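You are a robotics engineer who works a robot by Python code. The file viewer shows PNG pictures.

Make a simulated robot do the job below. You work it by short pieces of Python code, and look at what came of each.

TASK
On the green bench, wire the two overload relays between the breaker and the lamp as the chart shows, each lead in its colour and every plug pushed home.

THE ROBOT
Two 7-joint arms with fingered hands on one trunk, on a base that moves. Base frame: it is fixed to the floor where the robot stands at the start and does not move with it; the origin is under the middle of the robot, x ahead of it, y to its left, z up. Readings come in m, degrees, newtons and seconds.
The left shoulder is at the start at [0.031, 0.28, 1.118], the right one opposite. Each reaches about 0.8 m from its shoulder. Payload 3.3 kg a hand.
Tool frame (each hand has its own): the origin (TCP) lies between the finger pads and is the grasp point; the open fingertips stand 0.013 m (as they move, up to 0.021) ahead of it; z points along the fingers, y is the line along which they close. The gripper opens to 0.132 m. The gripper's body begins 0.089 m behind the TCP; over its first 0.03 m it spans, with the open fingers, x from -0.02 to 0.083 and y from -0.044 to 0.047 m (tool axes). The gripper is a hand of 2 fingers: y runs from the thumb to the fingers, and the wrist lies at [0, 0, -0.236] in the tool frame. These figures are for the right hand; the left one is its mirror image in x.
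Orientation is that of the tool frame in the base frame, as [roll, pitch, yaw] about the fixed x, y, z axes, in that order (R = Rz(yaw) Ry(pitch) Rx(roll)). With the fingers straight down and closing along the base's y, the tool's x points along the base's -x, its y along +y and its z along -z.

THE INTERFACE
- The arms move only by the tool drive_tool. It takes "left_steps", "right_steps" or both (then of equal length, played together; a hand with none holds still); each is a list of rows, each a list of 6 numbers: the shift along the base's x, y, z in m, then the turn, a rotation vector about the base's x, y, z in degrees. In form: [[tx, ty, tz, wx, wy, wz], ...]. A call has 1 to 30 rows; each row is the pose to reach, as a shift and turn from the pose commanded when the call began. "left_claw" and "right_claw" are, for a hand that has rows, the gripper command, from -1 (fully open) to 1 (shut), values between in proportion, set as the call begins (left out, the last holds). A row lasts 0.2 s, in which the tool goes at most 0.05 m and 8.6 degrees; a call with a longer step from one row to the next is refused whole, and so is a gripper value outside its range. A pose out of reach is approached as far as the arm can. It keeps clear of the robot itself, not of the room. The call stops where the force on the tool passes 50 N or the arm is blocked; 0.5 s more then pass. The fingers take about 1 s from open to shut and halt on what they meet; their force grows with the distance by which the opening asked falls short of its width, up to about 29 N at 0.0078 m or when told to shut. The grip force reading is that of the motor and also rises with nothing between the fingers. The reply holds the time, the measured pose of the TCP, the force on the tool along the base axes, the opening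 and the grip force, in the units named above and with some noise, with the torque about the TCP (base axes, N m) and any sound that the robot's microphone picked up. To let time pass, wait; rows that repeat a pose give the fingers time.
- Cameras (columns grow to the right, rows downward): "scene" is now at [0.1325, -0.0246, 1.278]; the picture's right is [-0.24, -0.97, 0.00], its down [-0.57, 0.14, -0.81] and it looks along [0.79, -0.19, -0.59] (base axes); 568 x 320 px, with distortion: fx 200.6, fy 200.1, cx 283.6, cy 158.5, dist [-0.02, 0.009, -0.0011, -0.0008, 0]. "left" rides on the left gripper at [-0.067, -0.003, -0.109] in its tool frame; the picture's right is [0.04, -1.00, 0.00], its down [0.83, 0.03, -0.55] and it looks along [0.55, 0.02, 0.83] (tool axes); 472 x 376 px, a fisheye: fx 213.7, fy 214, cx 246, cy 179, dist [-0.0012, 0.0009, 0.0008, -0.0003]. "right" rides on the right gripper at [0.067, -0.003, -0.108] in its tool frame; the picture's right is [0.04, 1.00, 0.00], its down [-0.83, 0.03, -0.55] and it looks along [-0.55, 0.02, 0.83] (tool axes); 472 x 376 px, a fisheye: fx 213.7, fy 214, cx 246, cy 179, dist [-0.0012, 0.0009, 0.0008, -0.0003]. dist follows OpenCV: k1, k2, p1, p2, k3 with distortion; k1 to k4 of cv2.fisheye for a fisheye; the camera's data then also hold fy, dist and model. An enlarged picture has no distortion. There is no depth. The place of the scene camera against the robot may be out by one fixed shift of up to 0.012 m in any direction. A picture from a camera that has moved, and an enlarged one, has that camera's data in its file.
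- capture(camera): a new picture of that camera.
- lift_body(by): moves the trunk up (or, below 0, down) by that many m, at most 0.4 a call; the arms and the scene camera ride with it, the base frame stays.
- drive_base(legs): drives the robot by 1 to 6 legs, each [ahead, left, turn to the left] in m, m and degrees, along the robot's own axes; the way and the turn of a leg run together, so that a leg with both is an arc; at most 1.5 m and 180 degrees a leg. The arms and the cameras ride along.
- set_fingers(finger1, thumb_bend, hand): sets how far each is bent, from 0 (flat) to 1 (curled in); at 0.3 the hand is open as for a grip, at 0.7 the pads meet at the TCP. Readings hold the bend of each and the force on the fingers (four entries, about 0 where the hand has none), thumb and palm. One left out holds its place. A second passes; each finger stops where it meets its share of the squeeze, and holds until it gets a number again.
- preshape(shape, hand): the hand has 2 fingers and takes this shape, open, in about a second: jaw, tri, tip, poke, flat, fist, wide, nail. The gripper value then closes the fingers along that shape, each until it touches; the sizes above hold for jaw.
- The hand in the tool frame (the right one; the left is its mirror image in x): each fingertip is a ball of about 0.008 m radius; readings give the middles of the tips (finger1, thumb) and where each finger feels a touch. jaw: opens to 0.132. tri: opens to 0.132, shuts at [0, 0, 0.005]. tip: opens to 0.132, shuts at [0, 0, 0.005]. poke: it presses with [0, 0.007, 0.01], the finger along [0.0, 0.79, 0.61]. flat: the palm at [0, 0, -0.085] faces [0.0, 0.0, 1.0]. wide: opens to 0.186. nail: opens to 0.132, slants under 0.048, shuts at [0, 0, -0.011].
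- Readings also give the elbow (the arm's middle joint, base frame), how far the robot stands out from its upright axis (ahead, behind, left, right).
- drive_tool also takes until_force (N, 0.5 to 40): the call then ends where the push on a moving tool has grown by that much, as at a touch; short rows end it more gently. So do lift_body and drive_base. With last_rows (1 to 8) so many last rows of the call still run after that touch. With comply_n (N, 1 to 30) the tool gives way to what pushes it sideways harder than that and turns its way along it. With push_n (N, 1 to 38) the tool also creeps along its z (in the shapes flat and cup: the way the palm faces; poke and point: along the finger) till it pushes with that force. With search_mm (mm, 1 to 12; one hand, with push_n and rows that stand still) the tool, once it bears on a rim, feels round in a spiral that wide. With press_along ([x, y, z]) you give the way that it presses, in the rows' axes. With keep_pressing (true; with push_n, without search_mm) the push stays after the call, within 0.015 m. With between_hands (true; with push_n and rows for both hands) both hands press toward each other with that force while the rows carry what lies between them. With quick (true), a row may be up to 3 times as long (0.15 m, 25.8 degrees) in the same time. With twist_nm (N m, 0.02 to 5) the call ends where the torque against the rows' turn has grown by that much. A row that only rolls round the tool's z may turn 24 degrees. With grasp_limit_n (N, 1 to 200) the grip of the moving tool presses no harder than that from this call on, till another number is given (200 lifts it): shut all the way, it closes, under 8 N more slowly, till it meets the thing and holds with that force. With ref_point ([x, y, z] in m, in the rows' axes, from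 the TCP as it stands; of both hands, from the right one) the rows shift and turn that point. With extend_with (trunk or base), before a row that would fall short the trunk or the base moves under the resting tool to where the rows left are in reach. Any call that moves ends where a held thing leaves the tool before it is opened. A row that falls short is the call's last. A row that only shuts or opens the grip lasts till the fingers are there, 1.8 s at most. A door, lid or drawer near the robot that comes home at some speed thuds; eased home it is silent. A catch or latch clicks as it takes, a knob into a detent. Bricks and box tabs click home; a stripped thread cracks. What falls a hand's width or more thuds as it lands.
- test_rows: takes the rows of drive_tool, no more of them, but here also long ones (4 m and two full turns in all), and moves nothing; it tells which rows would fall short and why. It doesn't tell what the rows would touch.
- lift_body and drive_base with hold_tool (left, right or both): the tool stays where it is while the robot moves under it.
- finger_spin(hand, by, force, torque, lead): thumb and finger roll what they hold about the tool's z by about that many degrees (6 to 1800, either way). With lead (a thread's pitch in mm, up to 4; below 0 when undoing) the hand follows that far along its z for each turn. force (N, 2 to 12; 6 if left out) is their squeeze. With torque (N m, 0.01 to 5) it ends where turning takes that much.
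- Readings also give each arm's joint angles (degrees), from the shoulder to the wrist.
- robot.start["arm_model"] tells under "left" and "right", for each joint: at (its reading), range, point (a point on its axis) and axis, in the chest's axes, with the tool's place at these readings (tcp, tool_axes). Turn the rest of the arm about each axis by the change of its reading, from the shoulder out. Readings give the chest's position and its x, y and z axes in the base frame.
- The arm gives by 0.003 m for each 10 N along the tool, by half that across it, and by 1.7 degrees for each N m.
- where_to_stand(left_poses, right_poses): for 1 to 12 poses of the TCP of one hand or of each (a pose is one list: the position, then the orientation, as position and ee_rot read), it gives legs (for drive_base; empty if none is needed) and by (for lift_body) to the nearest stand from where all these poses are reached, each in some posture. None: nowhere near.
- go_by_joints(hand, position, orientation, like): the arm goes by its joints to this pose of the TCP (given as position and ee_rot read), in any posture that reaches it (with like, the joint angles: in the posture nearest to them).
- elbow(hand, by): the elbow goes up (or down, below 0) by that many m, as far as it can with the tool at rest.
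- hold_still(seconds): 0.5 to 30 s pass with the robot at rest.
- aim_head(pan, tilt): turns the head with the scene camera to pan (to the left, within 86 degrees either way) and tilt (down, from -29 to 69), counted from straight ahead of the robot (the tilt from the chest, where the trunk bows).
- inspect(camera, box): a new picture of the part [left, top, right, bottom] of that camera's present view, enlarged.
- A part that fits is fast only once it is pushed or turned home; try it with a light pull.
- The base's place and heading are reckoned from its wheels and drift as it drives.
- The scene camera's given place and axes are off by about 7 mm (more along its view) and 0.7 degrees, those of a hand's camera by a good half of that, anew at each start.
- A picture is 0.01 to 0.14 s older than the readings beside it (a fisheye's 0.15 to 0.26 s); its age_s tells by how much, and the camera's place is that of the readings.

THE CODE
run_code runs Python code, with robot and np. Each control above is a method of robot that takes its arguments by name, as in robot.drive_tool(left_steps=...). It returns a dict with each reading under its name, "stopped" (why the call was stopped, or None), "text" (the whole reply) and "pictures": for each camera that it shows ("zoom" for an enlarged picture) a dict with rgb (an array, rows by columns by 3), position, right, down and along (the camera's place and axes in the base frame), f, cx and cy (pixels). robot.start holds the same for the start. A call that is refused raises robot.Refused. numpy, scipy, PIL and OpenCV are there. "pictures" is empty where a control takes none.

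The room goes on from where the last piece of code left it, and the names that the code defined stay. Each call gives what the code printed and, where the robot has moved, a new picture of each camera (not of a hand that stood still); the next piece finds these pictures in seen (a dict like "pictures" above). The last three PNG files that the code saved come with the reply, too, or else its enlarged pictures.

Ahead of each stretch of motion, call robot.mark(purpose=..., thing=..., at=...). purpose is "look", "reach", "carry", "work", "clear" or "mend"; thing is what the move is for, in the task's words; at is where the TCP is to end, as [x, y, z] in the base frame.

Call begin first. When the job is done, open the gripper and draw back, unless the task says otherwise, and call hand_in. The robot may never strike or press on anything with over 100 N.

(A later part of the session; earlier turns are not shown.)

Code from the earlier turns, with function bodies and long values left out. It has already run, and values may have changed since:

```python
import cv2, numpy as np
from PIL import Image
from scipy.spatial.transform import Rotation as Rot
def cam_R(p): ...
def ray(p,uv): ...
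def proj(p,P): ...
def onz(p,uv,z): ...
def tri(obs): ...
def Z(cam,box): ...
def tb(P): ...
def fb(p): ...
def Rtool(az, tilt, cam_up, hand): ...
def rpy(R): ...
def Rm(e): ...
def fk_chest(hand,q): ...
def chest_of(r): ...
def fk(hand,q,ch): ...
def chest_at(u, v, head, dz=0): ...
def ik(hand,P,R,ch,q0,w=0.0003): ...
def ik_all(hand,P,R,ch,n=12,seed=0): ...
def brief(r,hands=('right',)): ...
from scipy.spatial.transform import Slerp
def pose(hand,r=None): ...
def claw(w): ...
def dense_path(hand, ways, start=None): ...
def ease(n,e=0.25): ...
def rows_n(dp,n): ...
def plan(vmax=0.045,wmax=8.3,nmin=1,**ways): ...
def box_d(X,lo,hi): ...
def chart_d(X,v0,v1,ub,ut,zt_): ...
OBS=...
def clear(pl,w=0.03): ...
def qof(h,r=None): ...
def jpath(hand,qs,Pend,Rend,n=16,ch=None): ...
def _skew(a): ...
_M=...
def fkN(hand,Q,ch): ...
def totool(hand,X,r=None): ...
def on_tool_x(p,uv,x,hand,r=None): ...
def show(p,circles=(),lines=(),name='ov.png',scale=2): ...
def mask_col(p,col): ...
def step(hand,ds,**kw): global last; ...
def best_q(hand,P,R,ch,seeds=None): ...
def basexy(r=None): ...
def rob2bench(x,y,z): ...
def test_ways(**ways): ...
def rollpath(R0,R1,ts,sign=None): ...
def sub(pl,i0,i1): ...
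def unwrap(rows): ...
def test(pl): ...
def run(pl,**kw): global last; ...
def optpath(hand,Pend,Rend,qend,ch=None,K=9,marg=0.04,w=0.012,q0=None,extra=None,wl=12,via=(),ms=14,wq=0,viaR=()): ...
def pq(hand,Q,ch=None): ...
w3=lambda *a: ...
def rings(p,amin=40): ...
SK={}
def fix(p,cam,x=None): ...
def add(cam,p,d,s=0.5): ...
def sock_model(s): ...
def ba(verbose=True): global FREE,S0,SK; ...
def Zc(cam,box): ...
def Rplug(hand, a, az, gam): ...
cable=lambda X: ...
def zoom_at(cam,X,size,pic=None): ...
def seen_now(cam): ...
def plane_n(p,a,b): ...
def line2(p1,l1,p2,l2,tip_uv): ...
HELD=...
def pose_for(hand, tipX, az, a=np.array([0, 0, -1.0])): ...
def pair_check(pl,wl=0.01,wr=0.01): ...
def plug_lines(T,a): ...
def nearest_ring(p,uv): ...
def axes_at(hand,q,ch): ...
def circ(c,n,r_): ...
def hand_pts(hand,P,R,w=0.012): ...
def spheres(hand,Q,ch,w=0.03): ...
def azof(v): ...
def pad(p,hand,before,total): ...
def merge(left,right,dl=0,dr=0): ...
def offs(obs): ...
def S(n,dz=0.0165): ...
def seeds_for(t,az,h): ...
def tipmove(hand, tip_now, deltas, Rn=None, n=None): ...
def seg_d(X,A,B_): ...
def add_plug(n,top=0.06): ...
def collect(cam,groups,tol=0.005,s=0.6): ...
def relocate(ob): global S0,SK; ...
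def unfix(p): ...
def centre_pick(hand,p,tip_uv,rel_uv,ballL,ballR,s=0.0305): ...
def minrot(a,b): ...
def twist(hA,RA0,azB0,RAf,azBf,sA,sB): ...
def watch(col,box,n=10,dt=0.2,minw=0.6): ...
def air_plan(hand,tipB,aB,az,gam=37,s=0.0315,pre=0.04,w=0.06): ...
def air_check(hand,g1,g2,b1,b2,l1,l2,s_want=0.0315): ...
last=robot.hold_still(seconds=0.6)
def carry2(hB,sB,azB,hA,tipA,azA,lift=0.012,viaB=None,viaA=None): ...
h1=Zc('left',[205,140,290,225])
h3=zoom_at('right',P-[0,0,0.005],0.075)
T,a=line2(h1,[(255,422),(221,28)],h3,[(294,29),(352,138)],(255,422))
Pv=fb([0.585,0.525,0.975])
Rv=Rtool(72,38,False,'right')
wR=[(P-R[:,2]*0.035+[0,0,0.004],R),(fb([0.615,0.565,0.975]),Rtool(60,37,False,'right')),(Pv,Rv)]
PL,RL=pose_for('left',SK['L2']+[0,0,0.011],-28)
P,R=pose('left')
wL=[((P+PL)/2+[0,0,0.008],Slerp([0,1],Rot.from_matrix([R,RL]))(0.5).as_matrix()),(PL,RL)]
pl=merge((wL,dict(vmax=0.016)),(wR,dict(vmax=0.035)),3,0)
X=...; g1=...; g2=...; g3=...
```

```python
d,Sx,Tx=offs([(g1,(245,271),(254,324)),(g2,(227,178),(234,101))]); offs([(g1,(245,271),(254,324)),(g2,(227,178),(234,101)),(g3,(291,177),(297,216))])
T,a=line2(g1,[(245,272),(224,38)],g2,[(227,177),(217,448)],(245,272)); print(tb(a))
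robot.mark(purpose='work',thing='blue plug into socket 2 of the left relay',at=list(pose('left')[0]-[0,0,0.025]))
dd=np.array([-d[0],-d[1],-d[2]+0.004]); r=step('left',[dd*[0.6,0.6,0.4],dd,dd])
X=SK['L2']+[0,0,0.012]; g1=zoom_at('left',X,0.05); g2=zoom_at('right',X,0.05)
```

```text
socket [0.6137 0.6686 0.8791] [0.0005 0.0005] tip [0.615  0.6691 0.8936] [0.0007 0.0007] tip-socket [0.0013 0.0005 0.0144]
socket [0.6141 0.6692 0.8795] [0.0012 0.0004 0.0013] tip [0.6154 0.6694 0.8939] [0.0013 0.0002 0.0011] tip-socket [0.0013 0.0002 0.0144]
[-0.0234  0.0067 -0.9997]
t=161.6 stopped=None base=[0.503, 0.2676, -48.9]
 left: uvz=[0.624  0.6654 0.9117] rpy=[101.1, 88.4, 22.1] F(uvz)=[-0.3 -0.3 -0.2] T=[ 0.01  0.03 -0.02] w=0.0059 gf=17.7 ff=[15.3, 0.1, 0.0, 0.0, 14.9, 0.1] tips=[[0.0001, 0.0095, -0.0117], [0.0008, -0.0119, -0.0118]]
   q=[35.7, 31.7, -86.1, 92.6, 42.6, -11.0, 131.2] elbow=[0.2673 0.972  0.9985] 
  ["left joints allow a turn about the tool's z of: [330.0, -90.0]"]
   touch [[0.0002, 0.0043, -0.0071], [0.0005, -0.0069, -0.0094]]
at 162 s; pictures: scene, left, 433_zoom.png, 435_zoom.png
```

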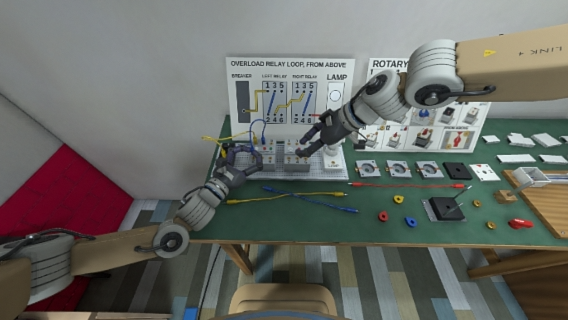

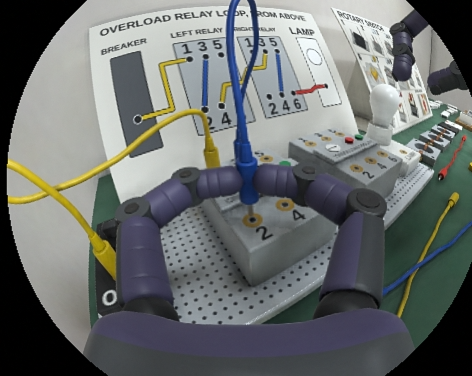

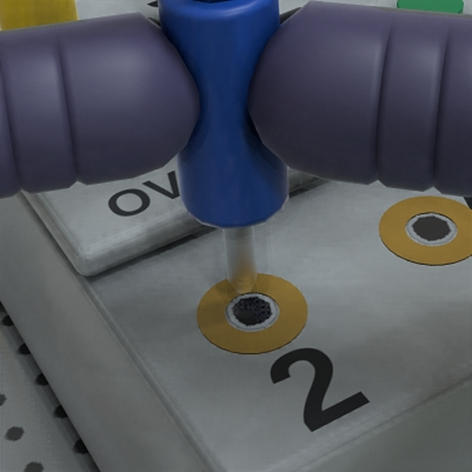

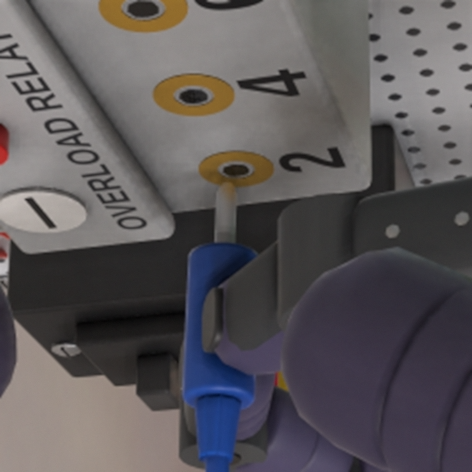

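```python
def insert(hand,d,over=0.0115):
    z0=tb(pose(hand)[0])[2]; cx,cy=-d[0],-d[1]; gap=d[2]
    zs=[-gap*0.35,-gap*0.75]+list(-gap*0.75-np.linspace(0,gap*0.25+0.009,5)[1:])
    step(hand,[[cx,cy,z] for z in zs],until_force=6,grasp_limit_n=24,**{hand+'_claw':1.0})
    depth=z0-tb(pose(hand)[0])[2]-gap; print('depth',depth)
    if depth<0.0045: print('NOT IN'); return False
    r=step(hand,[[0,0,-over*i/6] for i in range(1,7)],until_force=22)
    print('depth',z0-tb(pose(hand)[0])[2]-gap); return 'snap' in r['text']
d,Sx,Tx=offs([(g1,(243,295),(252,311)),(g2,(228,183),(236,170))])
ok=insert('left',d); print('snap',ok)
g1=zoom_at('left',X,0.06); g2=zoom_at('right',X,0.06)
```

```text
socket [0.6144 0.669  0.8792] [0.0004 0.0004] tip [0.6157 0.6693 0.8813] [0.0005 0.0005] tip-socket [0.0013 0.0004 0.0021]
t=163.2 stopped=None base=[0.503, 0.2676, -48.9]
 left: uvz=[0.6204 0.6656 0.9026] rpy=[93.4, 88.5, 14.3] F(uvz)=[-0.8 -0.2  3.2] T=[-0.04  0.   -0.02] w=0.0042 gf=23.7 ff=[20.5, 0.1, 0.1, 0.0, 21.1, 0.0] tips=[[0.0, 0.0102, -0.0117], [0.0003, -0.0107, -0.0116]]
   q=[34.5, 30.9, -86.0, 90.4, 43.3, -9.1, 131.5] elbow=[0.264 0.969 0.991] 
  ["left joints allow a turn about the tool's z of: [330.0, -90.0]"]
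   touch [[-0.0005, 0.0046, -0.0073], [0.001, -0.0061, -0.008]]
depth 0.007001940879163726
t=164.7 stopped=None base=[0.503, 0.2677, -48.9]
 left: uvz=[0.6204 0.6644 0.8943] rpy=[80.8, 88.6, 1.9] F(uvz)=[-2.1  0.9 12.2] T=[0.03 0.12 0.  ] w=0.0041 gf=24.4 ff=[20.7, 0.1, 0.0, 0.0, 20.8, 0.0] tips=[[0.0, 0.0102, -0.0117], [0.0003, -0.0107, -0.0116]]
   q=[33.7, 29.8, -85.7, 87.8, 43.5, -7.2, 132.2] elbow=[0.2653 0.9619 0.9919] 
  ["left joints allow a turn about the tool's z of: [330.0, -90.0]", 'heard: snap']
   touch [[-0.0001, 0.0047, -0.0083], [-0.0004, -0.0061, -0.0074]]
depth 0.0153019408791637
snap True
at 165 s; pictures: scene, left, 440_zoom.png, 442_zoom.png
```

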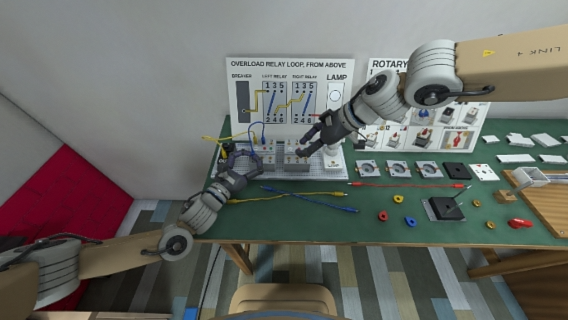

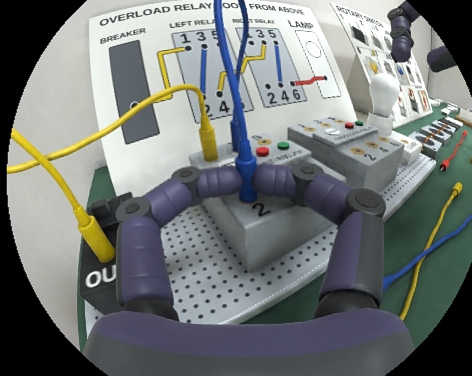

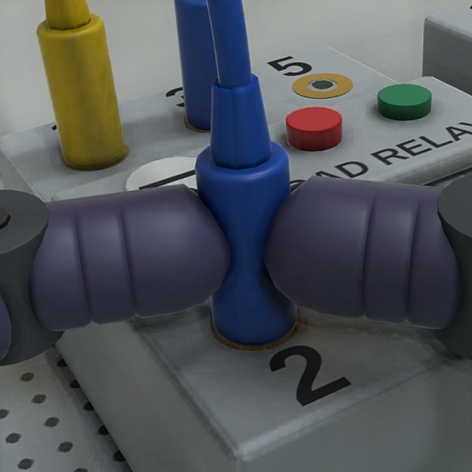

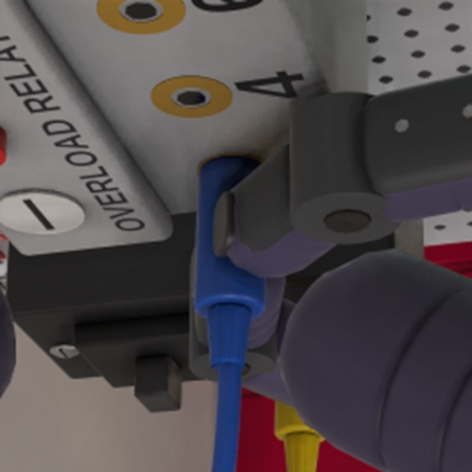

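```python
r=step('left',[[0,0,0.003],[0.0005,0,0.0058],[0.0005,0,0.0058]])
g2=zoom_at('right',X,0.06)
k1=zoom_at('scene',fb([0.56,0.61,0.83]),0.11); k2=zoom_at('right',fb([0.56,0.61,0.83]),0.13)
```

```text
t=165.4 stopped=None base=[0.503, 0.2676, -48.9]
 left: uvz=[0.6202 0.6646 0.8945] rpy=[98.8, 88.6, 19.7] F(uvz)=[-1.8 -0.3  3. ] T=[0.01 0.03 0.02] w=0.0041 gf=24.6 ff=[21.1, 0.0, 0.0, 0.0, 22.1, 0.0] tips=[[-0.0001, 0.0088, -0.0112], [0.0003, -0.0107, -0.0116]]
   q=[33.8, 30.3, -85.6, 88.7, 43.1, -7.8, 131.9] elbow=[0.2663 0.9693 0.9893] 
  ["left joints allow a turn about the tool's z of: [330.0, -90.0]"]
   touch [[0.0005, 0.0052, -0.0073], [0.0011, -0.006, -0.0075]]
at 165 s; pictures: scene, left, 446_zoom.png, 448_zoom.png, 450_zoom.png
```

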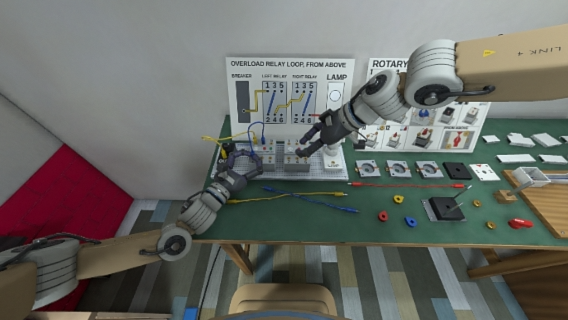

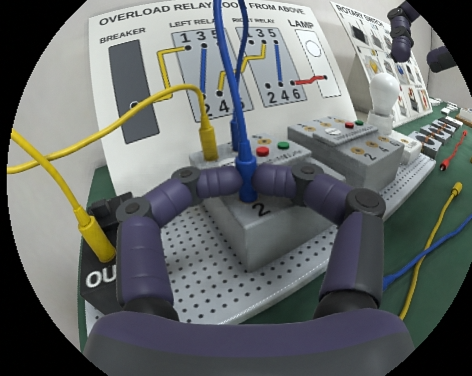

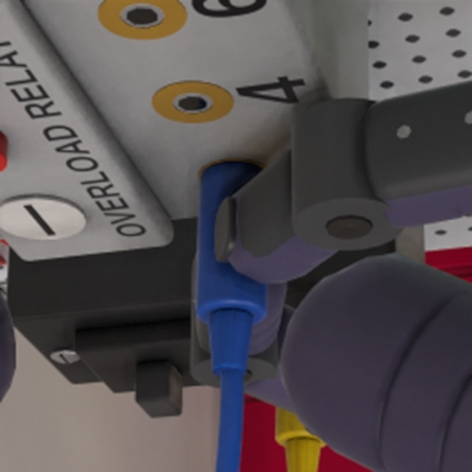

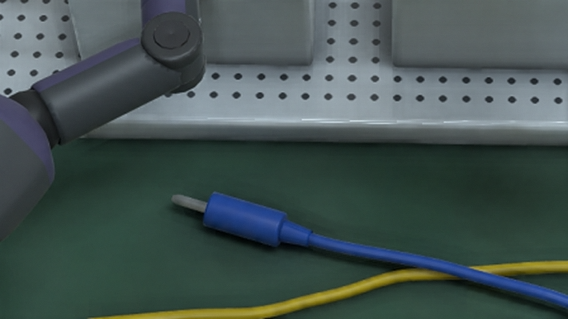

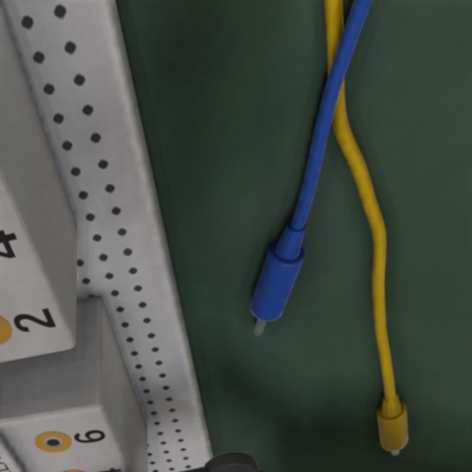

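```python
r=step('left',[[0,0,0.003],[0,0,0.003]])
g2=zoom_at('right',X,0.06)
for n,a_,b_ in [('tip',(173,199),(258,333)),('relief',(311,238),(295,230))]:
    Xp,res=tri([(k1,a_),(k2,b_)]); print(n,tb(Xp),res,tb(onz(k1,a_,0.826)),tb(onz(k2,b_,0.826)))
print('board foot',tb(onz(k1,[(200,139),(450,143)],0.82)),tb(onz(k2,[(165,225),(195,385)],0.82)),tb(onz(k2,[(165,225),(195,385)],0.83)))
print('Lrelay foot corner',tb(onz(k1,[(311,66),(393,67)],0.831)),'top corner R/L relay',tb(onz(k2,[(74,346)],0.88)))
print('yellow',tb(onz(k2,[(360,175),(380,240),(380,310)],0.822)))
```

```text
t=166.3 stopped=None base=[0.503, 0.2676, -48.9]
 left: uvz=[0.6212 0.6643 0.8962] rpy=[99.4, 88.4, 20.1] F(uvz)=[-1.8 -1.3 -8.2] T=[-0.08 -0.02  0.  ] w=0.004 gf=23.9 ff=[20.9, 0.0, 0.0, 0.0, 22.4, 0.0] tips=[[-0.0001, 0.0088, -0.0112], [0.0003, -0.0107, -0.0116]]
   q=[33.7, 30.4, -85.5, 89.2, 43.1, -8.1, 131.5] elbow=[0.2641 0.9671 0.9886] 
  ["left joints allow a turn about the tool's z of: [330.0, -90.0]"]
   touch [[-0.0005, 0.0042, -0.0077], [0.0008, -0.0063, -0.0083]]
tip [0.5447 0.6468 0.8264] [0. 0.] [0.545  0.6469 0.826 ] [0.5447 0.6473 0.826 ]
relief [0.5316 0.5993 0.8275] [0.0006 0.0006] [0.5318 0.5991 0.826 ] [0.5318 0.6014 0.826 ]
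board foot [[0.5733 0.6412 0.82  ]
 [0.5751 0.5534 0.82  ]] [[0.572  0.5945 0.82  ]
 [0.5719 0.6816 0.82  ]] [[0.5709 0.585  0.83  ]
 [0.5707 0.6677 0.83  ]]
Lrelay foot corner [[0.5984 0.6034 0.831 ]
 [0.5991 0.5743 0.831 ]] top corner R/L relay [0.596  0.5723 0.88  ]
yellow [[0.5131 0.5897 0.822 ]
 [0.5047 0.6168 0.822 ]
 [0.5009 0.651  0.822 ]]
at 166 s; pictures: scene, 454_zoom.png
```

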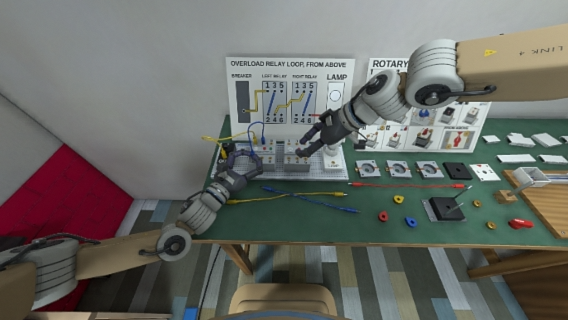

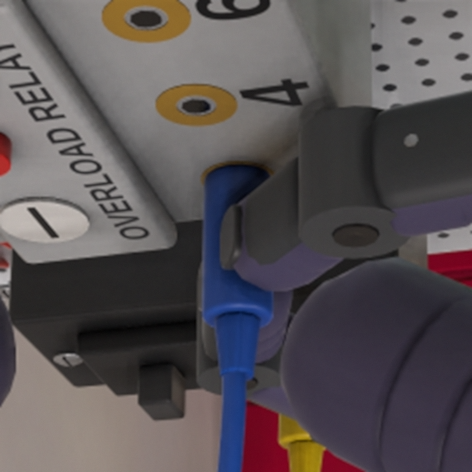

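```python
add_plug('L2'); OBS['arch2']=lambda X:seg_d(X,[0.62,0.668,0.96],[0.67,0.648,0.96])-0.035
OBS['board']=lambda X:box_d(X,[0.572,0.372,0.8],[0.735,0.81,0.831])
OBS['Lrelay']=lambda X:box_d(X,[0.595,0.603,0.82],[0.697,0.685,0.8805])
tb2=fb([0.5448,0.647,0.826]); eb2=fb([0.5317,0.5996,0.826]); ab2=(tb2-eb2)/np.linalg.norm(tb2-eb2)
Gd=tb2-ab2*0.0465+fb([-0.002,0,0]); Rd=Rtool(-115,0,True,'left'); Pd=np.r_[Gd[:2],0.845]
robot.mark(purpose='clear',thing='blue plug in socket 2',at=list(pose('left')[0]-pose('left')[1][:,2]*0.035))
r=step('left',[[0,0,-0.002],[0,0,-0.002]],left_claw=claw(0.018))
P,R=pose('left'); ch=chest_of(last)
P1=P-R[:,2]*0.035+[0,0,0.008]; q1,e,ea=ik('left',P1,R,ch,qof('left'),w=0.003)
qd,e,m=best_q('left',Pd+[0,0,0.025],Rd,ch,seeds=[[100,5,-110,80,-70,0,150]]); print(qd.round(0),m)
Q,c=optpath('left',Pd+[0,0,0.025],Rd,qd,K=9,marg=0.022,w=0.018,q0=q1); pq('left',Q)
wL=jpath('left',np.r_[[q1],Q],Pd+[0,0,0.025],Rd,n=24); wL=[(P1,R)]+[w for w in wL if np.linalg.norm(w[0]-P)>0.045]+[(Pd,Rd)]
pl=plan(left=wL); clear(pl,0.018); test(pl)
Pr_,Rr_=pose('right'); pair_check({'left':pl['left'],'right':dict(P=[Pr_]*len(pl['left']['P']),R=[Rr_]*len(pl['left']['P']))},0.018,0.021)
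```

```text
t=167.8 stopped=None base=[0.5031, 0.2676, -48.9]
 left: uvz=[0.6215 0.6661 0.8949] rpy=[95.8, 88.4, 16.7] F(uvz)=[ 0.2 -0.4 -1.5] T=[-0.02 -0.04 -0.04] w=0.0182 gf=0.1 ff=[0.0, 0.0, 0.0, 0.0, 0.0, 0.1] tips=[[-0.0001, 0.017, -0.011], [-0.0002, -0.0177, -0.0111]]
   q=[33.6, 30.3, -85.4, 88.9, 43.1, -7.8, 131.6] elbow=[0.2641 0.9671 0.9886] 
  ["left joints allow a turn about the tool's z of: [330.0, -90.0]"]
   touch None
[  98.  -14. -117.   58.  -69.   20.  137.] 9.233026898098336
[ 39.  42. -91. 100.  34.  -2. 128.] [0.566 0.664 0.904] z [ 0.74 -0.67 -0.06] cam [-0.07 -0.16  0.98] elb [0.26 1.02 1.03]
[ 47.  45. -95. 101.  20.   2. 128.] [0.551 0.648 0.898] z [ 0.59 -0.79 -0.16] cam [-0.12 -0.29  0.95] elb [0.28 1.03 1.05]
[ 57.  45. -98.  99.   6.   6. 128.] [0.541 0.634 0.889] z [ 0.43 -0.85 -0.29] cam [-0.18 -0.4   0.9 ] elb [0.3  1.03 1.08]
[  67.   41. -101.   97.   -8.    9.  129.] [0.533 0.622 0.88 ] z [ 0.27 -0.85 -0.45] cam [-0.24 -0.51  0.83] elb [0.33 1.02 1.11]
[  76.   35. -103.   93.  -22.   12.  129.] [0.525 0.612 0.872] z [ 0.12 -0.79 -0.61] cam [-0.31 -0.61  0.73] elb [0.36 0.99 1.14]
[  84.   25. -106.   87.  -35.   14.  131.] [0.519 0.604 0.866] z [ 0.   -0.65 -0.76] cam [-0.38 -0.7   0.6 ] elb [0.39 0.95 1.17]
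[  90.   13. -108.   80.  -48.   16.  132.] [0.52  0.6   0.864] z [-0.05 -0.45 -0.89] cam [-0.44 -0.79  0.43] elb [0.41 0.89 1.2 ]
[  95.    0. -111.   69.  -59.   18.  134.] [0.525 0.6   0.865] z [-0.05 -0.23 -0.97] cam [-0.46 -0.86  0.23] elb [0.42 0.82 1.22]
[  97.  -13. -115.   58.  -70.   19.  136.] [0.53  0.602 0.87 ] z [ 0. -0. -1.] cam [-0.42 -0.91  0.  ] elb [0.4  0.76 1.23]
left clear {'bench': (0.014, 20, 0), 'Lrelay': (0.009, 0, 1), 'Rrelay': (0.012, 20, 4), 'Lmid': (0.014, 0, 0), 'Rmid': (0.045, 20, 4), 'breaker': (0.022, 0, 4), 'board': (0.019, 20, 0), 'plugL1': (0.054, 0, 0), 'plugOUT': (0.026, 0, 4), 'loop1': (0.045, 0, 4), 'plugL2': (0.005, 0, 1), 'arch2': (0.019, 13, 6)}
21 rows: ['every row is in reach', 'left fingertips at the last pose, as now bent (base frame): [[0.805, -0.051, 0.857], [0.796, -0.017, 0.857]]']
hand gap, relief distance, cord needed: [(0.124, 0.17, 0.221), (0.124, 0.164, 0.214), (0.118, 0.152, 0.199), (0.113, 0.142, 0.188), (0.108, 0.141, 0.189), (0.1, 0.142, 0.194), (0.082, 0.145, 0.202), (0.052, 0.145, 0.208), (0.028, 0.142, 0.211), (0.017, 0.139, 0.212), (0.028, 0.159, 0.234)]
at 168 s; pictures: scene, left
```

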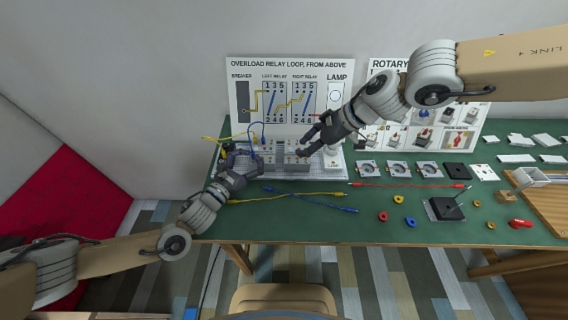

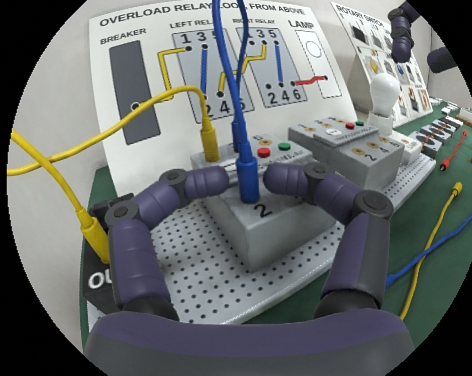

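```python
import inspect as _insp, time
names=['brief','pose','qof','chest_of','basexy','rob2bench','claw','step','plan','merge','pad','run','test','test_ways','clear','pair_check','jpath','optpath','pq','best_q','ik','ik_all','fkN','Rtool','Rplug','pose_for','tipmove','twist','w3','add_plug','seg_d','Z','Zc','zoom_at','seen_now','fix','ray','proj','onz','tri','line2','plug_lines','show','totool','on_tool_x','rings','nearest_ring','offs','insert','centre_pick','air_plan','air_check','carry2','collect','relocate','mask_col','watch','azof','tb','fb']
print(OBS.keys() if isinstance(OBS,dict) else OBS)
p=seen_now('scene'); show(p,name='s.png',scale=3)
```

```text
dict_keys(['wall', 'bench', 'chart2', 'chart1', 'switch', 'bulb', 'Lrelay', 'Rrelay', 'Lmid', 'Rmid', 'breaker', 'lamp', 'board', 'plugL1', 'plugOUT', 'loop1', 'plugL3', 'plugL2', 'arch2'])
at 168 s; pictures: s.png
```

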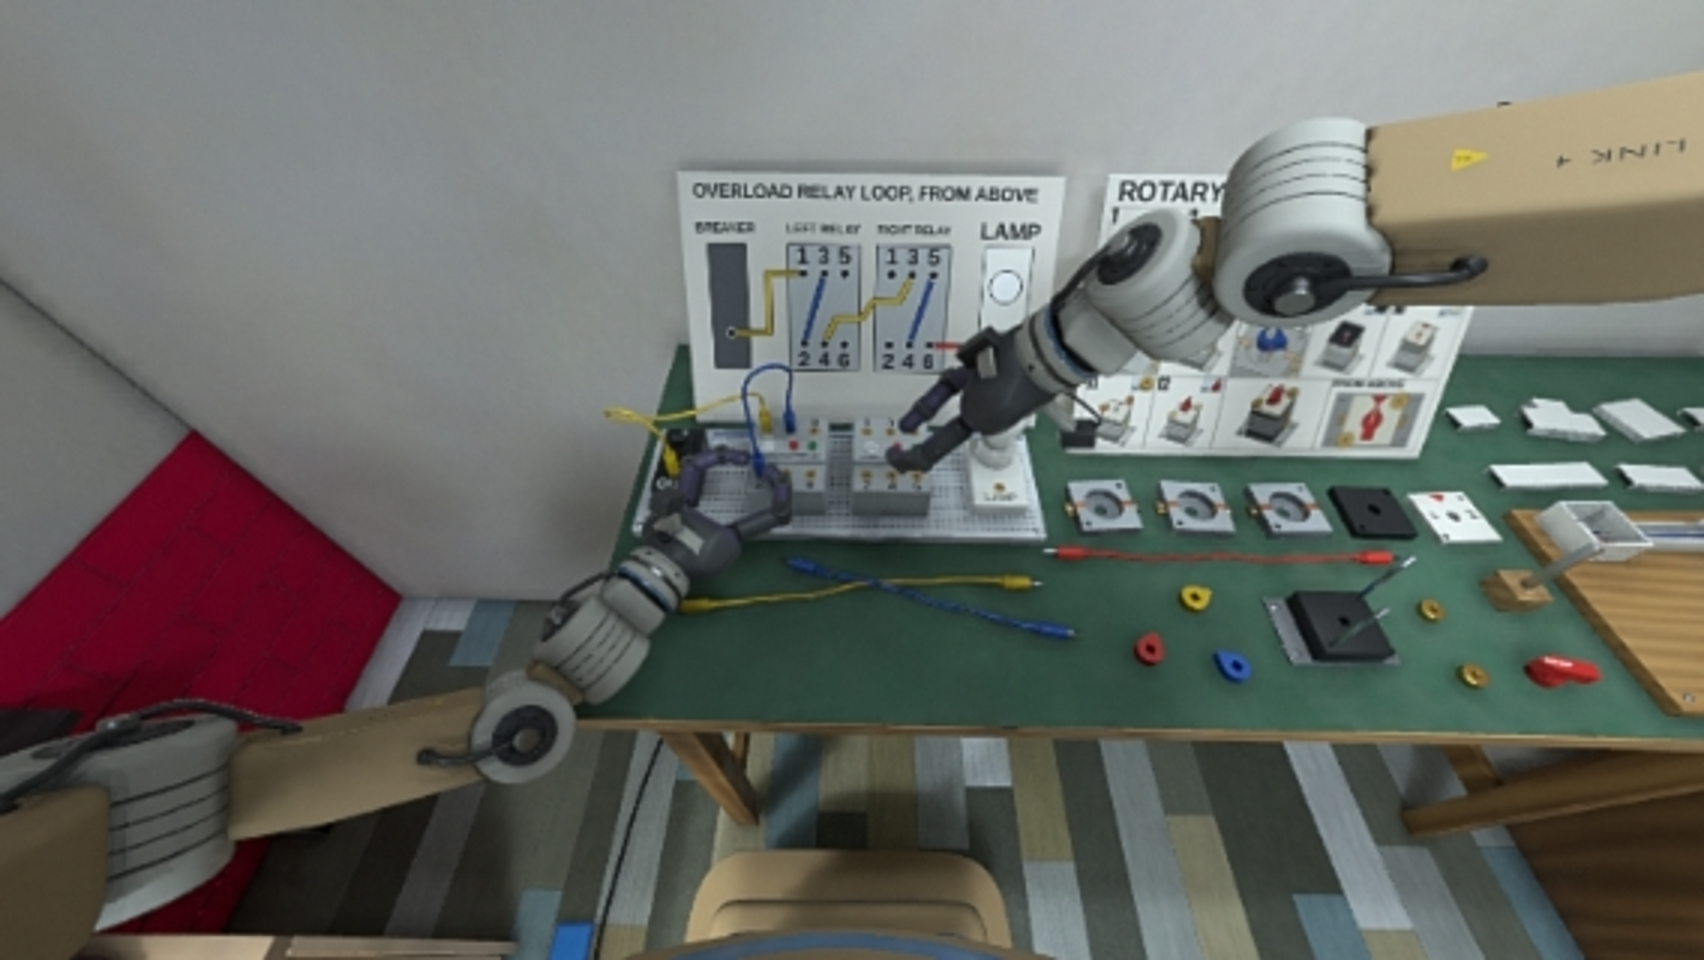

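```python
print(tb(Pd),tb(Gd),len(wL))
for w_ in wL[::2]: print(tb(w_[0]).round(3),tb(w_[1][:,2]).round(2))
ch=chest_of(last)
for az in (70,78,85):
    Rh=Rtool(az,0,True,'right')
    for P_ in ([0.526,0.41,0.93],[0.526,0.41,0.817]):
        q,e,m=best_q('right',fb(P_),Rh,ch); print(az,P_,q.round(0),round(e,4),round(m))
print(qof('right'))
print(_M['right']['lim'])
p=zoom_at('scene',fb([0.51,0.56,0.82]),0.25); show(p,name='s.png',scale=2)
```

```text
[0.5304 0.6022 0.845 ] [0.5304 0.6022 0.826 ] 24
[0.591 0.683 0.903] [ 0.88 -0.47 -0.  ]
[0.567 0.661 0.901] [ 0.72 -0.69 -0.07]
[0.556 0.649 0.896] [ 0.6  -0.78 -0.16]
[0.546 0.635 0.891] [ 0.47 -0.84 -0.25]
[0.54  0.629 0.883] [ 0.36 -0.86 -0.36]
[0.533 0.62  0.877] [ 0.24 -0.85 -0.48]
[0.527 0.611 0.871] [ 0.12 -0.79 -0.6 ]
[0.522 0.605 0.866] [ 0.03 -0.69 -0.72]
[0.521 0.601 0.864] [-0.04 -0.54 -0.84]
[0.523 0.6   0.863] [-0.06 -0.36 -0.93]
[0.527 0.6   0.865] [-0.04 -0.18 -0.98]
[0.53  0.602 0.87 ] [-0.  0. -1.]
70 [0.526, 0.41, 0.93] [ 117.   10. -129.   94.  -55.   23. -166.] 0.0001 6
70 [0.526, 0.41, 0.817] [ 100.    8. -132.   85.  -50.   12. -170.] 0.0001 2
78 [0.526, 0.41, 0.93] [ 119.    9. -132.   95.  -51.   25. -172.] 0.0001 0
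78 [0.526, 0.41, 0.817] [  88.   14. -107.   80.  -72.   -0.  170.] 0.0001 2
85 [0.526, 0.41, 0.93] [ 108.   15. -112.   90.  -72.   16.  172.] 0.0001 0
85 [0.526, 0.41, 0.817] [  89.   14. -109.   80.  -70.    1.  164.] 0.0001 8
[ 111.3   23.4 -123.1   96.8  -24.5   10.9   10.6]
[[ -66.  -23. -147.    2.  -84. -115. -172.]
 [ 170.  147.  147.  144.   84.  115.  172.]]
at 168 s; pictures: s.png
```

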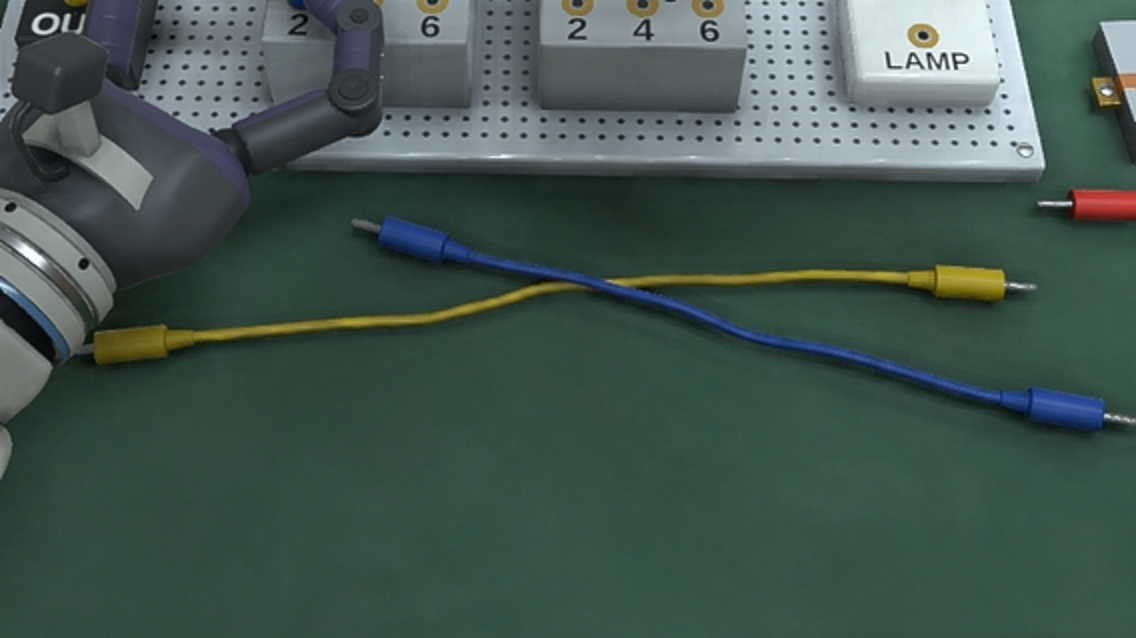

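```python
Rh=Rtool(88,0,True,'right'); Ph=fb([0.527,0.4105,0.915])
qh,e,m=best_q('right',Ph,Rh,ch,seeds=[[100,15,-110,88,-70,10,160]]); print(qh.round(0),e,m)
Q,c=optpath('right',Ph,Rh,qh,K=8,marg=0.05,w=0.02,ms=8); pq('right',Q)
wR=jpath('right',Q,Ph,Rh,n=16)
pl=merge((wL,{}),(wR,{}),0,0)
clear(pl,0.02); pair_check(pl,0.018,0.02); test(pl)
```

```text
[ 107.   14. -114.   90.  -70.   15.  169.] 5.4212269890314885e-05 2.9947187915052496
[ 111.   23. -121.   96.  -32.   12.   30.] [0.575 0.513 0.966] z [ 0.18  0.52 -0.84] cam [-0.57 -0.64 -0.52] elb [0.41 0.2  1.29]
[ 111.   22. -119.   96.  -38.   12.   50.] [0.569 0.499 0.958] z [ 0.15  0.45 -0.88] cam [-0.82 -0.44 -0.37] elb [0.41 0.2  1.29]
[ 110.   21. -116.   95.  -45.   13.   69.] [0.563 0.484 0.95 ] z [ 0.13  0.37 -0.92] cam [-0.97 -0.16 -0.2 ] elb [0.41 0.21 1.29]
[ 109.   20. -114.   94.  -52.   13.   88.] [0.556 0.47  0.943] z [ 0.11  0.3  -0.95] cam [-0.98  0.17 -0.06] elb [0.42 0.21 1.29]
[ 107.   19. -112.   93.  -58.   13.  108.] [0.549 0.455 0.935] z [ 0.08  0.23 -0.97] cam [-0.87  0.49  0.04] elb [0.42 0.22 1.28]
[ 106.   18. -110.   92.  -65.   12.  127.] [0.542 0.44  0.928] z [ 0.06  0.15 -0.99] cam [-0.64  0.76  0.08] elb [0.42 0.22 1.28]
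[ 104.   17. -108.   90.  -71.   12.  147.] [0.535 0.426 0.921] z [ 0.03  0.07 -1.  ] cam [-0.32  0.94  0.06] elb [0.42 0.23 1.27]
[ 102.   15. -107.   88.  -77.   11.  166.] [0.527 0.411 0.915] z [-0.  0. -1.] cam [0.03 1.   0.  ] elb [0.43 0.24 1.26]
left clear {'bench': (0.014, 20, 0), 'Lrelay': (0.009, 0, 1), 'Rrelay': (0.012, 23, 4), 'Lmid': (0.014, 0, 0), 'Rmid': (0.045, 23, 4), 'breaker': (0.022, 0, 4), 'board': (0.018, 23, 0), 'plugL1': (0.054, 0, 0), 'plugOUT': (0.025, 0, 4), 'loop1': (0.044, 0, 4), 'plugL2': (0.006, 0, 1), 'arch2': (0.019, 13, 6)}
right clear {}
hand gap, relief distance, cord needed: [(0.125, 0.171, 0.223), (0.128, 0.171, 0.221), (0.125, 0.165, 0.214), (0.122, 0.159, 0.208), (0.123, 0.161, 0.211), (0.121, 0.162, 0.215), (0.119, 0.165, 0.219), (0.095, 0.167, 0.222), (0.061, 0.172, 0.227), (0.043, 0.18, 0.233), (0.059, 0.195, 0.249), (0.058, 0.199, 0.252)]
24 rows: ['every row is in reach', 'left fingertips at the last pose, as now bent (base frame): [[0.805, -0.051, 0.857], [0.796, -0.017, 0.857]]']
at 168 s; pictures: scene
```

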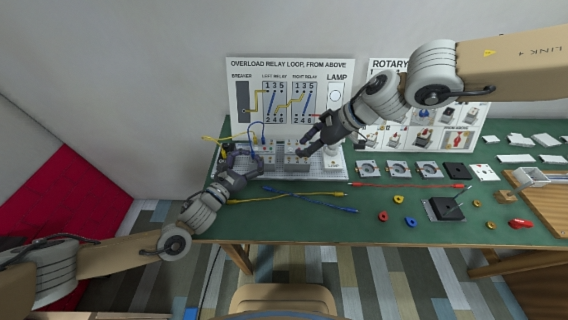

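```python
robot.mark(purpose='reach',thing='blue lead lying across the yellow lead (left hand); yellow lead plug (right hand)',at=Pd.round(3).tolist())
last=robot.preshape(shape='nail',hand='right'); brief(last,('right','left'))
Rh=Rtool(91,0,True,'right'); Ph=fb([0.527,0.4105,0.905]); ch=chest_of(last)
qh,e,m=best_q('right',Ph,Rh,ch,seeds=[[100,15,-110,88,-70,10,160]])
Q,c=optpath('right',Ph,Rh,qh,K=8,marg=0.05,w=0.02,ms=10); print(Q[-1].round(0))
wR=jpath('right',Q,Ph,Rh,n=16)
pl=merge((wL,{}),(wR,{}),0,0)
if test(pl): run(pl,right_claw=claw(0.022))
```

```text
t=168.7 stopped=None base=[0.503, 0.2676, -48.9]
 right: uvz=[0.5846 0.5259 0.9739] rpy=[-179.9, 37.9, -159.1] F(uvz)=[ 0.5  0.4 -1. ] T=[-0.02  0.03  0.05] w=0.125 gf=0.0 ff=[0.0, 0.0, 0.0, 0.1, 0.1, 0.0] tips=[[0.0004, 0.0733, 0.0056], [-0.0002, -0.0734, 0.0063]]
   q=[111.3, 23.4, -123.1, 96.8, -24.5, 10.9, 10.6] elbow=[0.4088 0.1926 1.298 ]
 left: uvz=[0.6214 0.6662 0.8947] rpy=[96.1, 88.4, 17.0] F(uvz)=[ 0.4 -0.2  0.2] T=[-0.04  0.   -0.02] w=0.0182 gf=0.1 ff=[0.0, 0.1, 0.0, 0.0, 0.0, 0.1] tips=[[-0.0001, 0.017, -0.011], [-0.0002, -0.0177, -0.0111]]
   q=[33.6, 30.3, -85.4, 88.9, 43.0, -7.8, 131.7] elbow=[0.2641 0.9671 0.9886] 
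  []
[ 102.   15. -109.   88.  -75.   11.  164.]
24 rows: ['every row is in reach', 'left fingertips at the last pose, as now bent (base frame): [[0.805, -0.051, 0.858], [0.796, -0.017, 0.858]]']
t=174.8 stopped=None base=[0.503, 0.2676, -48.9]
 left: uvz=[0.5301 0.6017 0.8467] rpy=[-179.9, 0.2, 13.7] F(uvz)=[-0.1 -0.6  0.6] T=[ 0.01  0.03 -0.01] w=0.0182 gf=0.0 ff=[0.0, 0.0, 0.0, 0.0, 0.0, 0.1] tips=[[-0.0001, 0.017, -0.011], [0.0003, -0.0176, -0.0109]]
   q=[97.4, -14.1, -121.8, 60.9, -62.6, 20.8, 141.4] elbow=[0.4091 0.7548 1.2261]
 right: uvz=[0.5281 0.4107 0.9051] rpy=[179.7, 0.3, 40.0] F(uvz)=[-0.  -0.2 -0.5] T=[-0.05 -0.01  0.  ] w=0.0211 gf=0.0 ff=[0.0, 0.1, 0.0, 0.1, 0.1, 0.0] tips=[[0.0, 0.0189, -0.0101], [0.0004, -0.0188, -0.0114]]
   q=[103.9, 14.5, -110.4, 90.1, -73.0, 11.8, 166.0] elbow=[0.4249 0.2423 1.2641] 
  ["left joints allow a turn about the tool's z of: [70.0, -50.0]", "right joints allow a turn about the tool's z of: [10.0, -350.0]"]
   touch left None
   touch right None
at 175 s; pictures: scene, right, left
```

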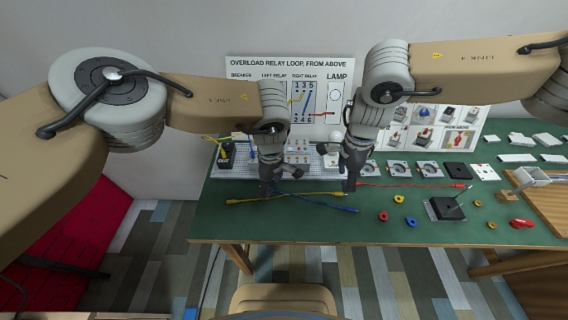

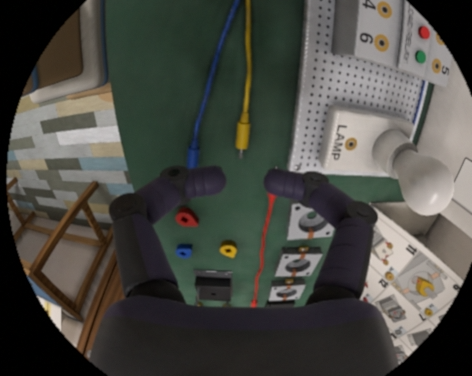

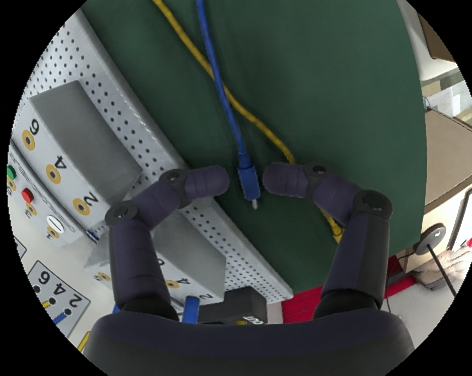

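```python
g=Zc('left',[186,110,316,230]); show(g,name='g.png',scale=2); print(g['rgb'].shape)
```

```text
(472, 472, 3)
at 175 s; pictures: g.png
```

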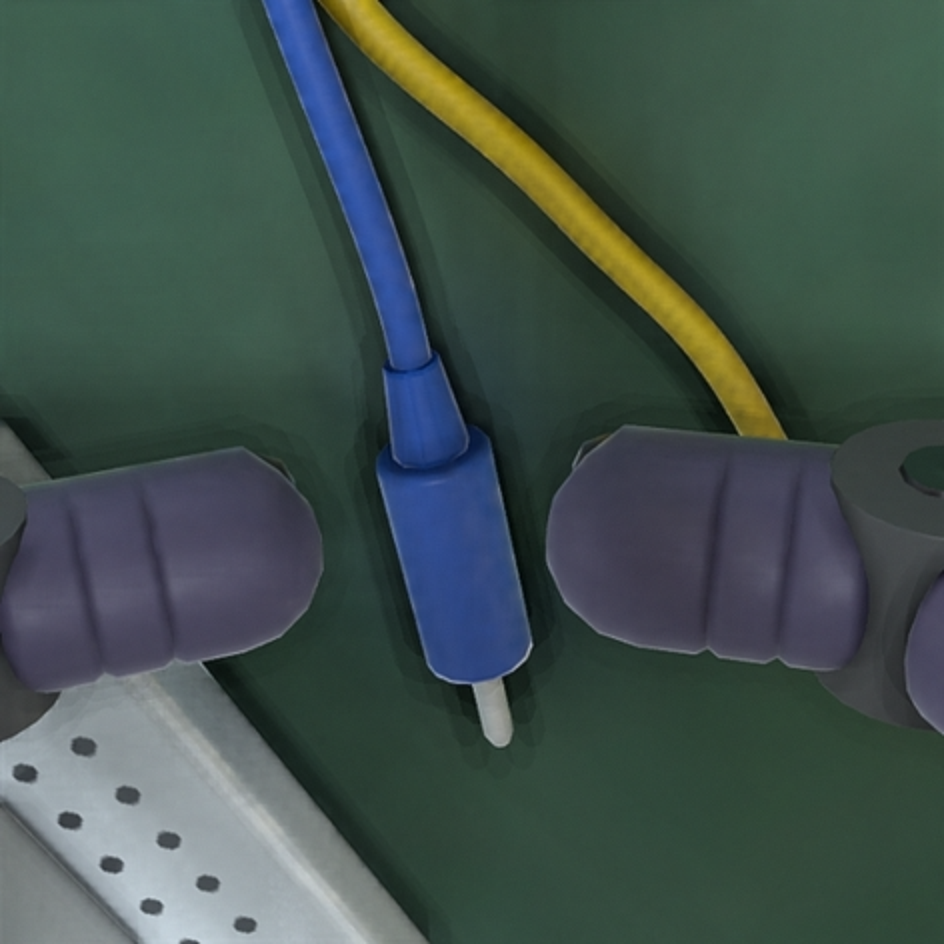

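```python
d=centre_pick('left',g,(250,372),(205,181),(161,277),(273,272),s=0.0455)
print('plug',tb(onz(g,[(250,372),(205,181),(215,226)],0.826)))
print('yellow',tb(onz(g,[(380,217),(355,175),(300,118),(230,57),(170,3)],0.822)))
print('board edge',tb(onz(g,[(103,332),(213,470),(15,228)],0.821)))
P,R=pose('left'); 
for w_ in (0.014,0.016,0.018):
    print(w_,[ (tb(P+R@np.array([0,sg*(w_/2+0.008),-0.011]))[:2]+d[:2]).round(4) for sg in (1,-1)])
```

```text
len 0.05037133647402826 az 73.74646394805143 balls [[0.0, 0.009164456150887, -0.01118175639923405], [0.0, -0.00884927324677068, -0.010884368265195427]] shift [0.003  0.0026]
plug [[0.546  0.6479 0.826 ]
 [0.5319 0.5996 0.826 ]
 [0.5349 0.6095 0.826 ]]
yellow [[0.5045 0.6256 0.822 ]
 [0.5055 0.6141 0.822 ]
 [0.5103 0.598  0.822 ]
 [0.5169 0.5812 0.822 ]
 [0.5219 0.5678 0.822 ]]
board edge [[0.5728 0.6249 0.821 ]
 [0.572  0.6784 0.821 ]
 [0.5742 0.5926 0.821 ]]
0.014 [array([0.5467, 0.5979]), array([0.5195, 0.6107])]
0.016 [array([0.5476, 0.5975]), array([0.5186, 0.6111])]
0.018 [array([0.5485, 0.5971]), array([0.5177, 0.6115])]
at 175 s; pictures: none, as the robot has not moved
```

```python
z0=tb(pose('left')[0])[2]
dx,dy=0.0012,0.0002
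r=step('left',[[dx,dy,-0.008],[dx,dy,-0.016],[dx,dy,-0.022],[dx,dy,-0.026],[dx,dy,0.8175-z0],[dx,dy,0.8155-z0],[dx,dy,0.8135-z0]],until_force=3,left_claw=claw(0.0138))
```

```text
t=176.9 stopped=stopped in row 7 (left hand): the force on the tool changed by as much as was asked; the commanded pose now lies on the row's line, as far along as the tool got base=[0.503, 0.2676, -48.9]
 left: uvz=[0.5318 0.5999 0.8195] rpy=[-180.0, 0.2, 13.7] F(uvz)=[-2.1 -0.6  0.9] T=[ 0.01 -0.05 -0.03] w=0.0131 gf=0.0 ff=[1.7, 0.1, 0.1, 0.1, 0.1, 0.0] tips=[[0.0001, 0.0146, -0.0105], [-0.0012, -0.016, -0.0129]]
   q=[91.8, -15.1, -120.9, 55.1, -63.7, 17.5, 137.2] elbow=[0.3999 0.7486 1.1977] 
  ["left joints allow a turn about the tool's z of: [50.0, -60.0]", "stopped in row 7 (left hand): the force on the tool changed by as much as was asked; the commanded pose now lies on the row's line, as far along as the tool got"]
   touch [[0.0029, 0.0427, -0.0136], None]
at 177 s; pictures: scene, left
```

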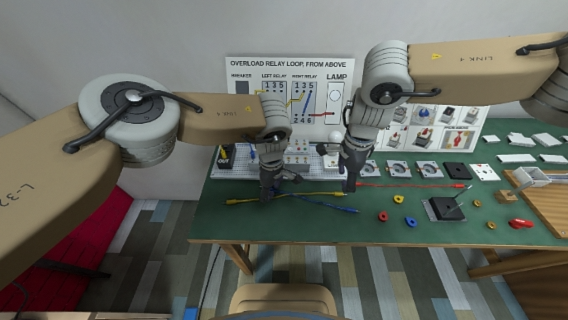

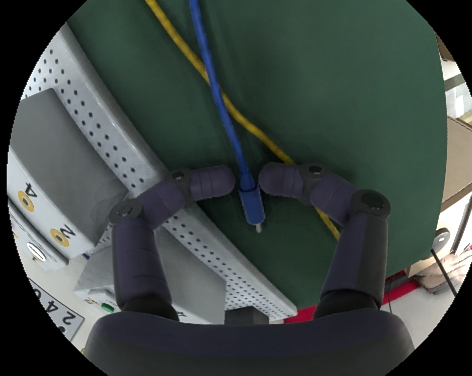

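```python
r=step('left',[[-0.0025,0.0008,0],[-0.003,0.001,-0.002],[-0.003,0.001,-0.0035]],until_force=3)
r=step('left',[[0,0,0]],left_claw=1.0,grasp_limit_n=7)
g=Zc('left',[186,110,316,230]); show(g,name='g.png',scale=2)
```

```text
t=178.2 stopped=stopped in row 3 (left hand): the force on the tool changed by as much as was asked; the commanded pose now lies on the row's line, as far along as the tool got base=[0.5031, 0.2676, -48.9]
 left: uvz=[0.5286 0.6021 0.8178] rpy=[179.8, 0.1, 13.5] F(uvz)=[-0.   0.4  1.6] T=[-0.   -0.04 -0.02] w=0.0143 gf=0.1 ff=[1.2, 0.0, 0.0, 0.0, 0.1, 0.0] tips=[[0.0004, 0.0159, -0.01], [-0.0001, -0.0156, -0.0106]]
   q=[91.6, -14.1, -120.3, 57.1, -63.7, 16.0, 137.8] elbow=[0.3999 0.7524 1.2007] 
  ["left joints allow a turn about the tool's z of: [70.0, -50.0]", "stopped in row 3 (left hand): the force on the tool changed by as much as was asked; the commanded pose now lies on the row's line, as far along as the tool got"]
   touch [[0.003, 0.0457, -0.0166], None]
t=179.3 stopped=None base=[0.503, 0.2676, -48.9]
 left: uvz=[0.5282 0.6021 0.8175] rpy=[179.9, 0.1, 13.5] F(uvz)=[ 0.6 -0.5  2. ] T=[-0.02 -0.01 -0.03] w=0.0022 gf=6.6 ff=[4.7, 0.0, 0.0, 0.0, 4.8, 0.0] tips=[[0.0008, 0.008, -0.0123], [0.0003, -0.0101, -0.0118]]
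   q=[91.6, -14.2, -120.4, 56.9, -63.7, 16.2, 137.8] elbow=[0.4059 0.7571 1.2007] 
  ["left joints allow a turn about the tool's z of: [70.0, -50.0]"]
   touch [[0.0004, 0.0018, -0.009], [0.0009, -0.0039, -0.0094]]
at 179 s; pictures: scene, left, g.png
```

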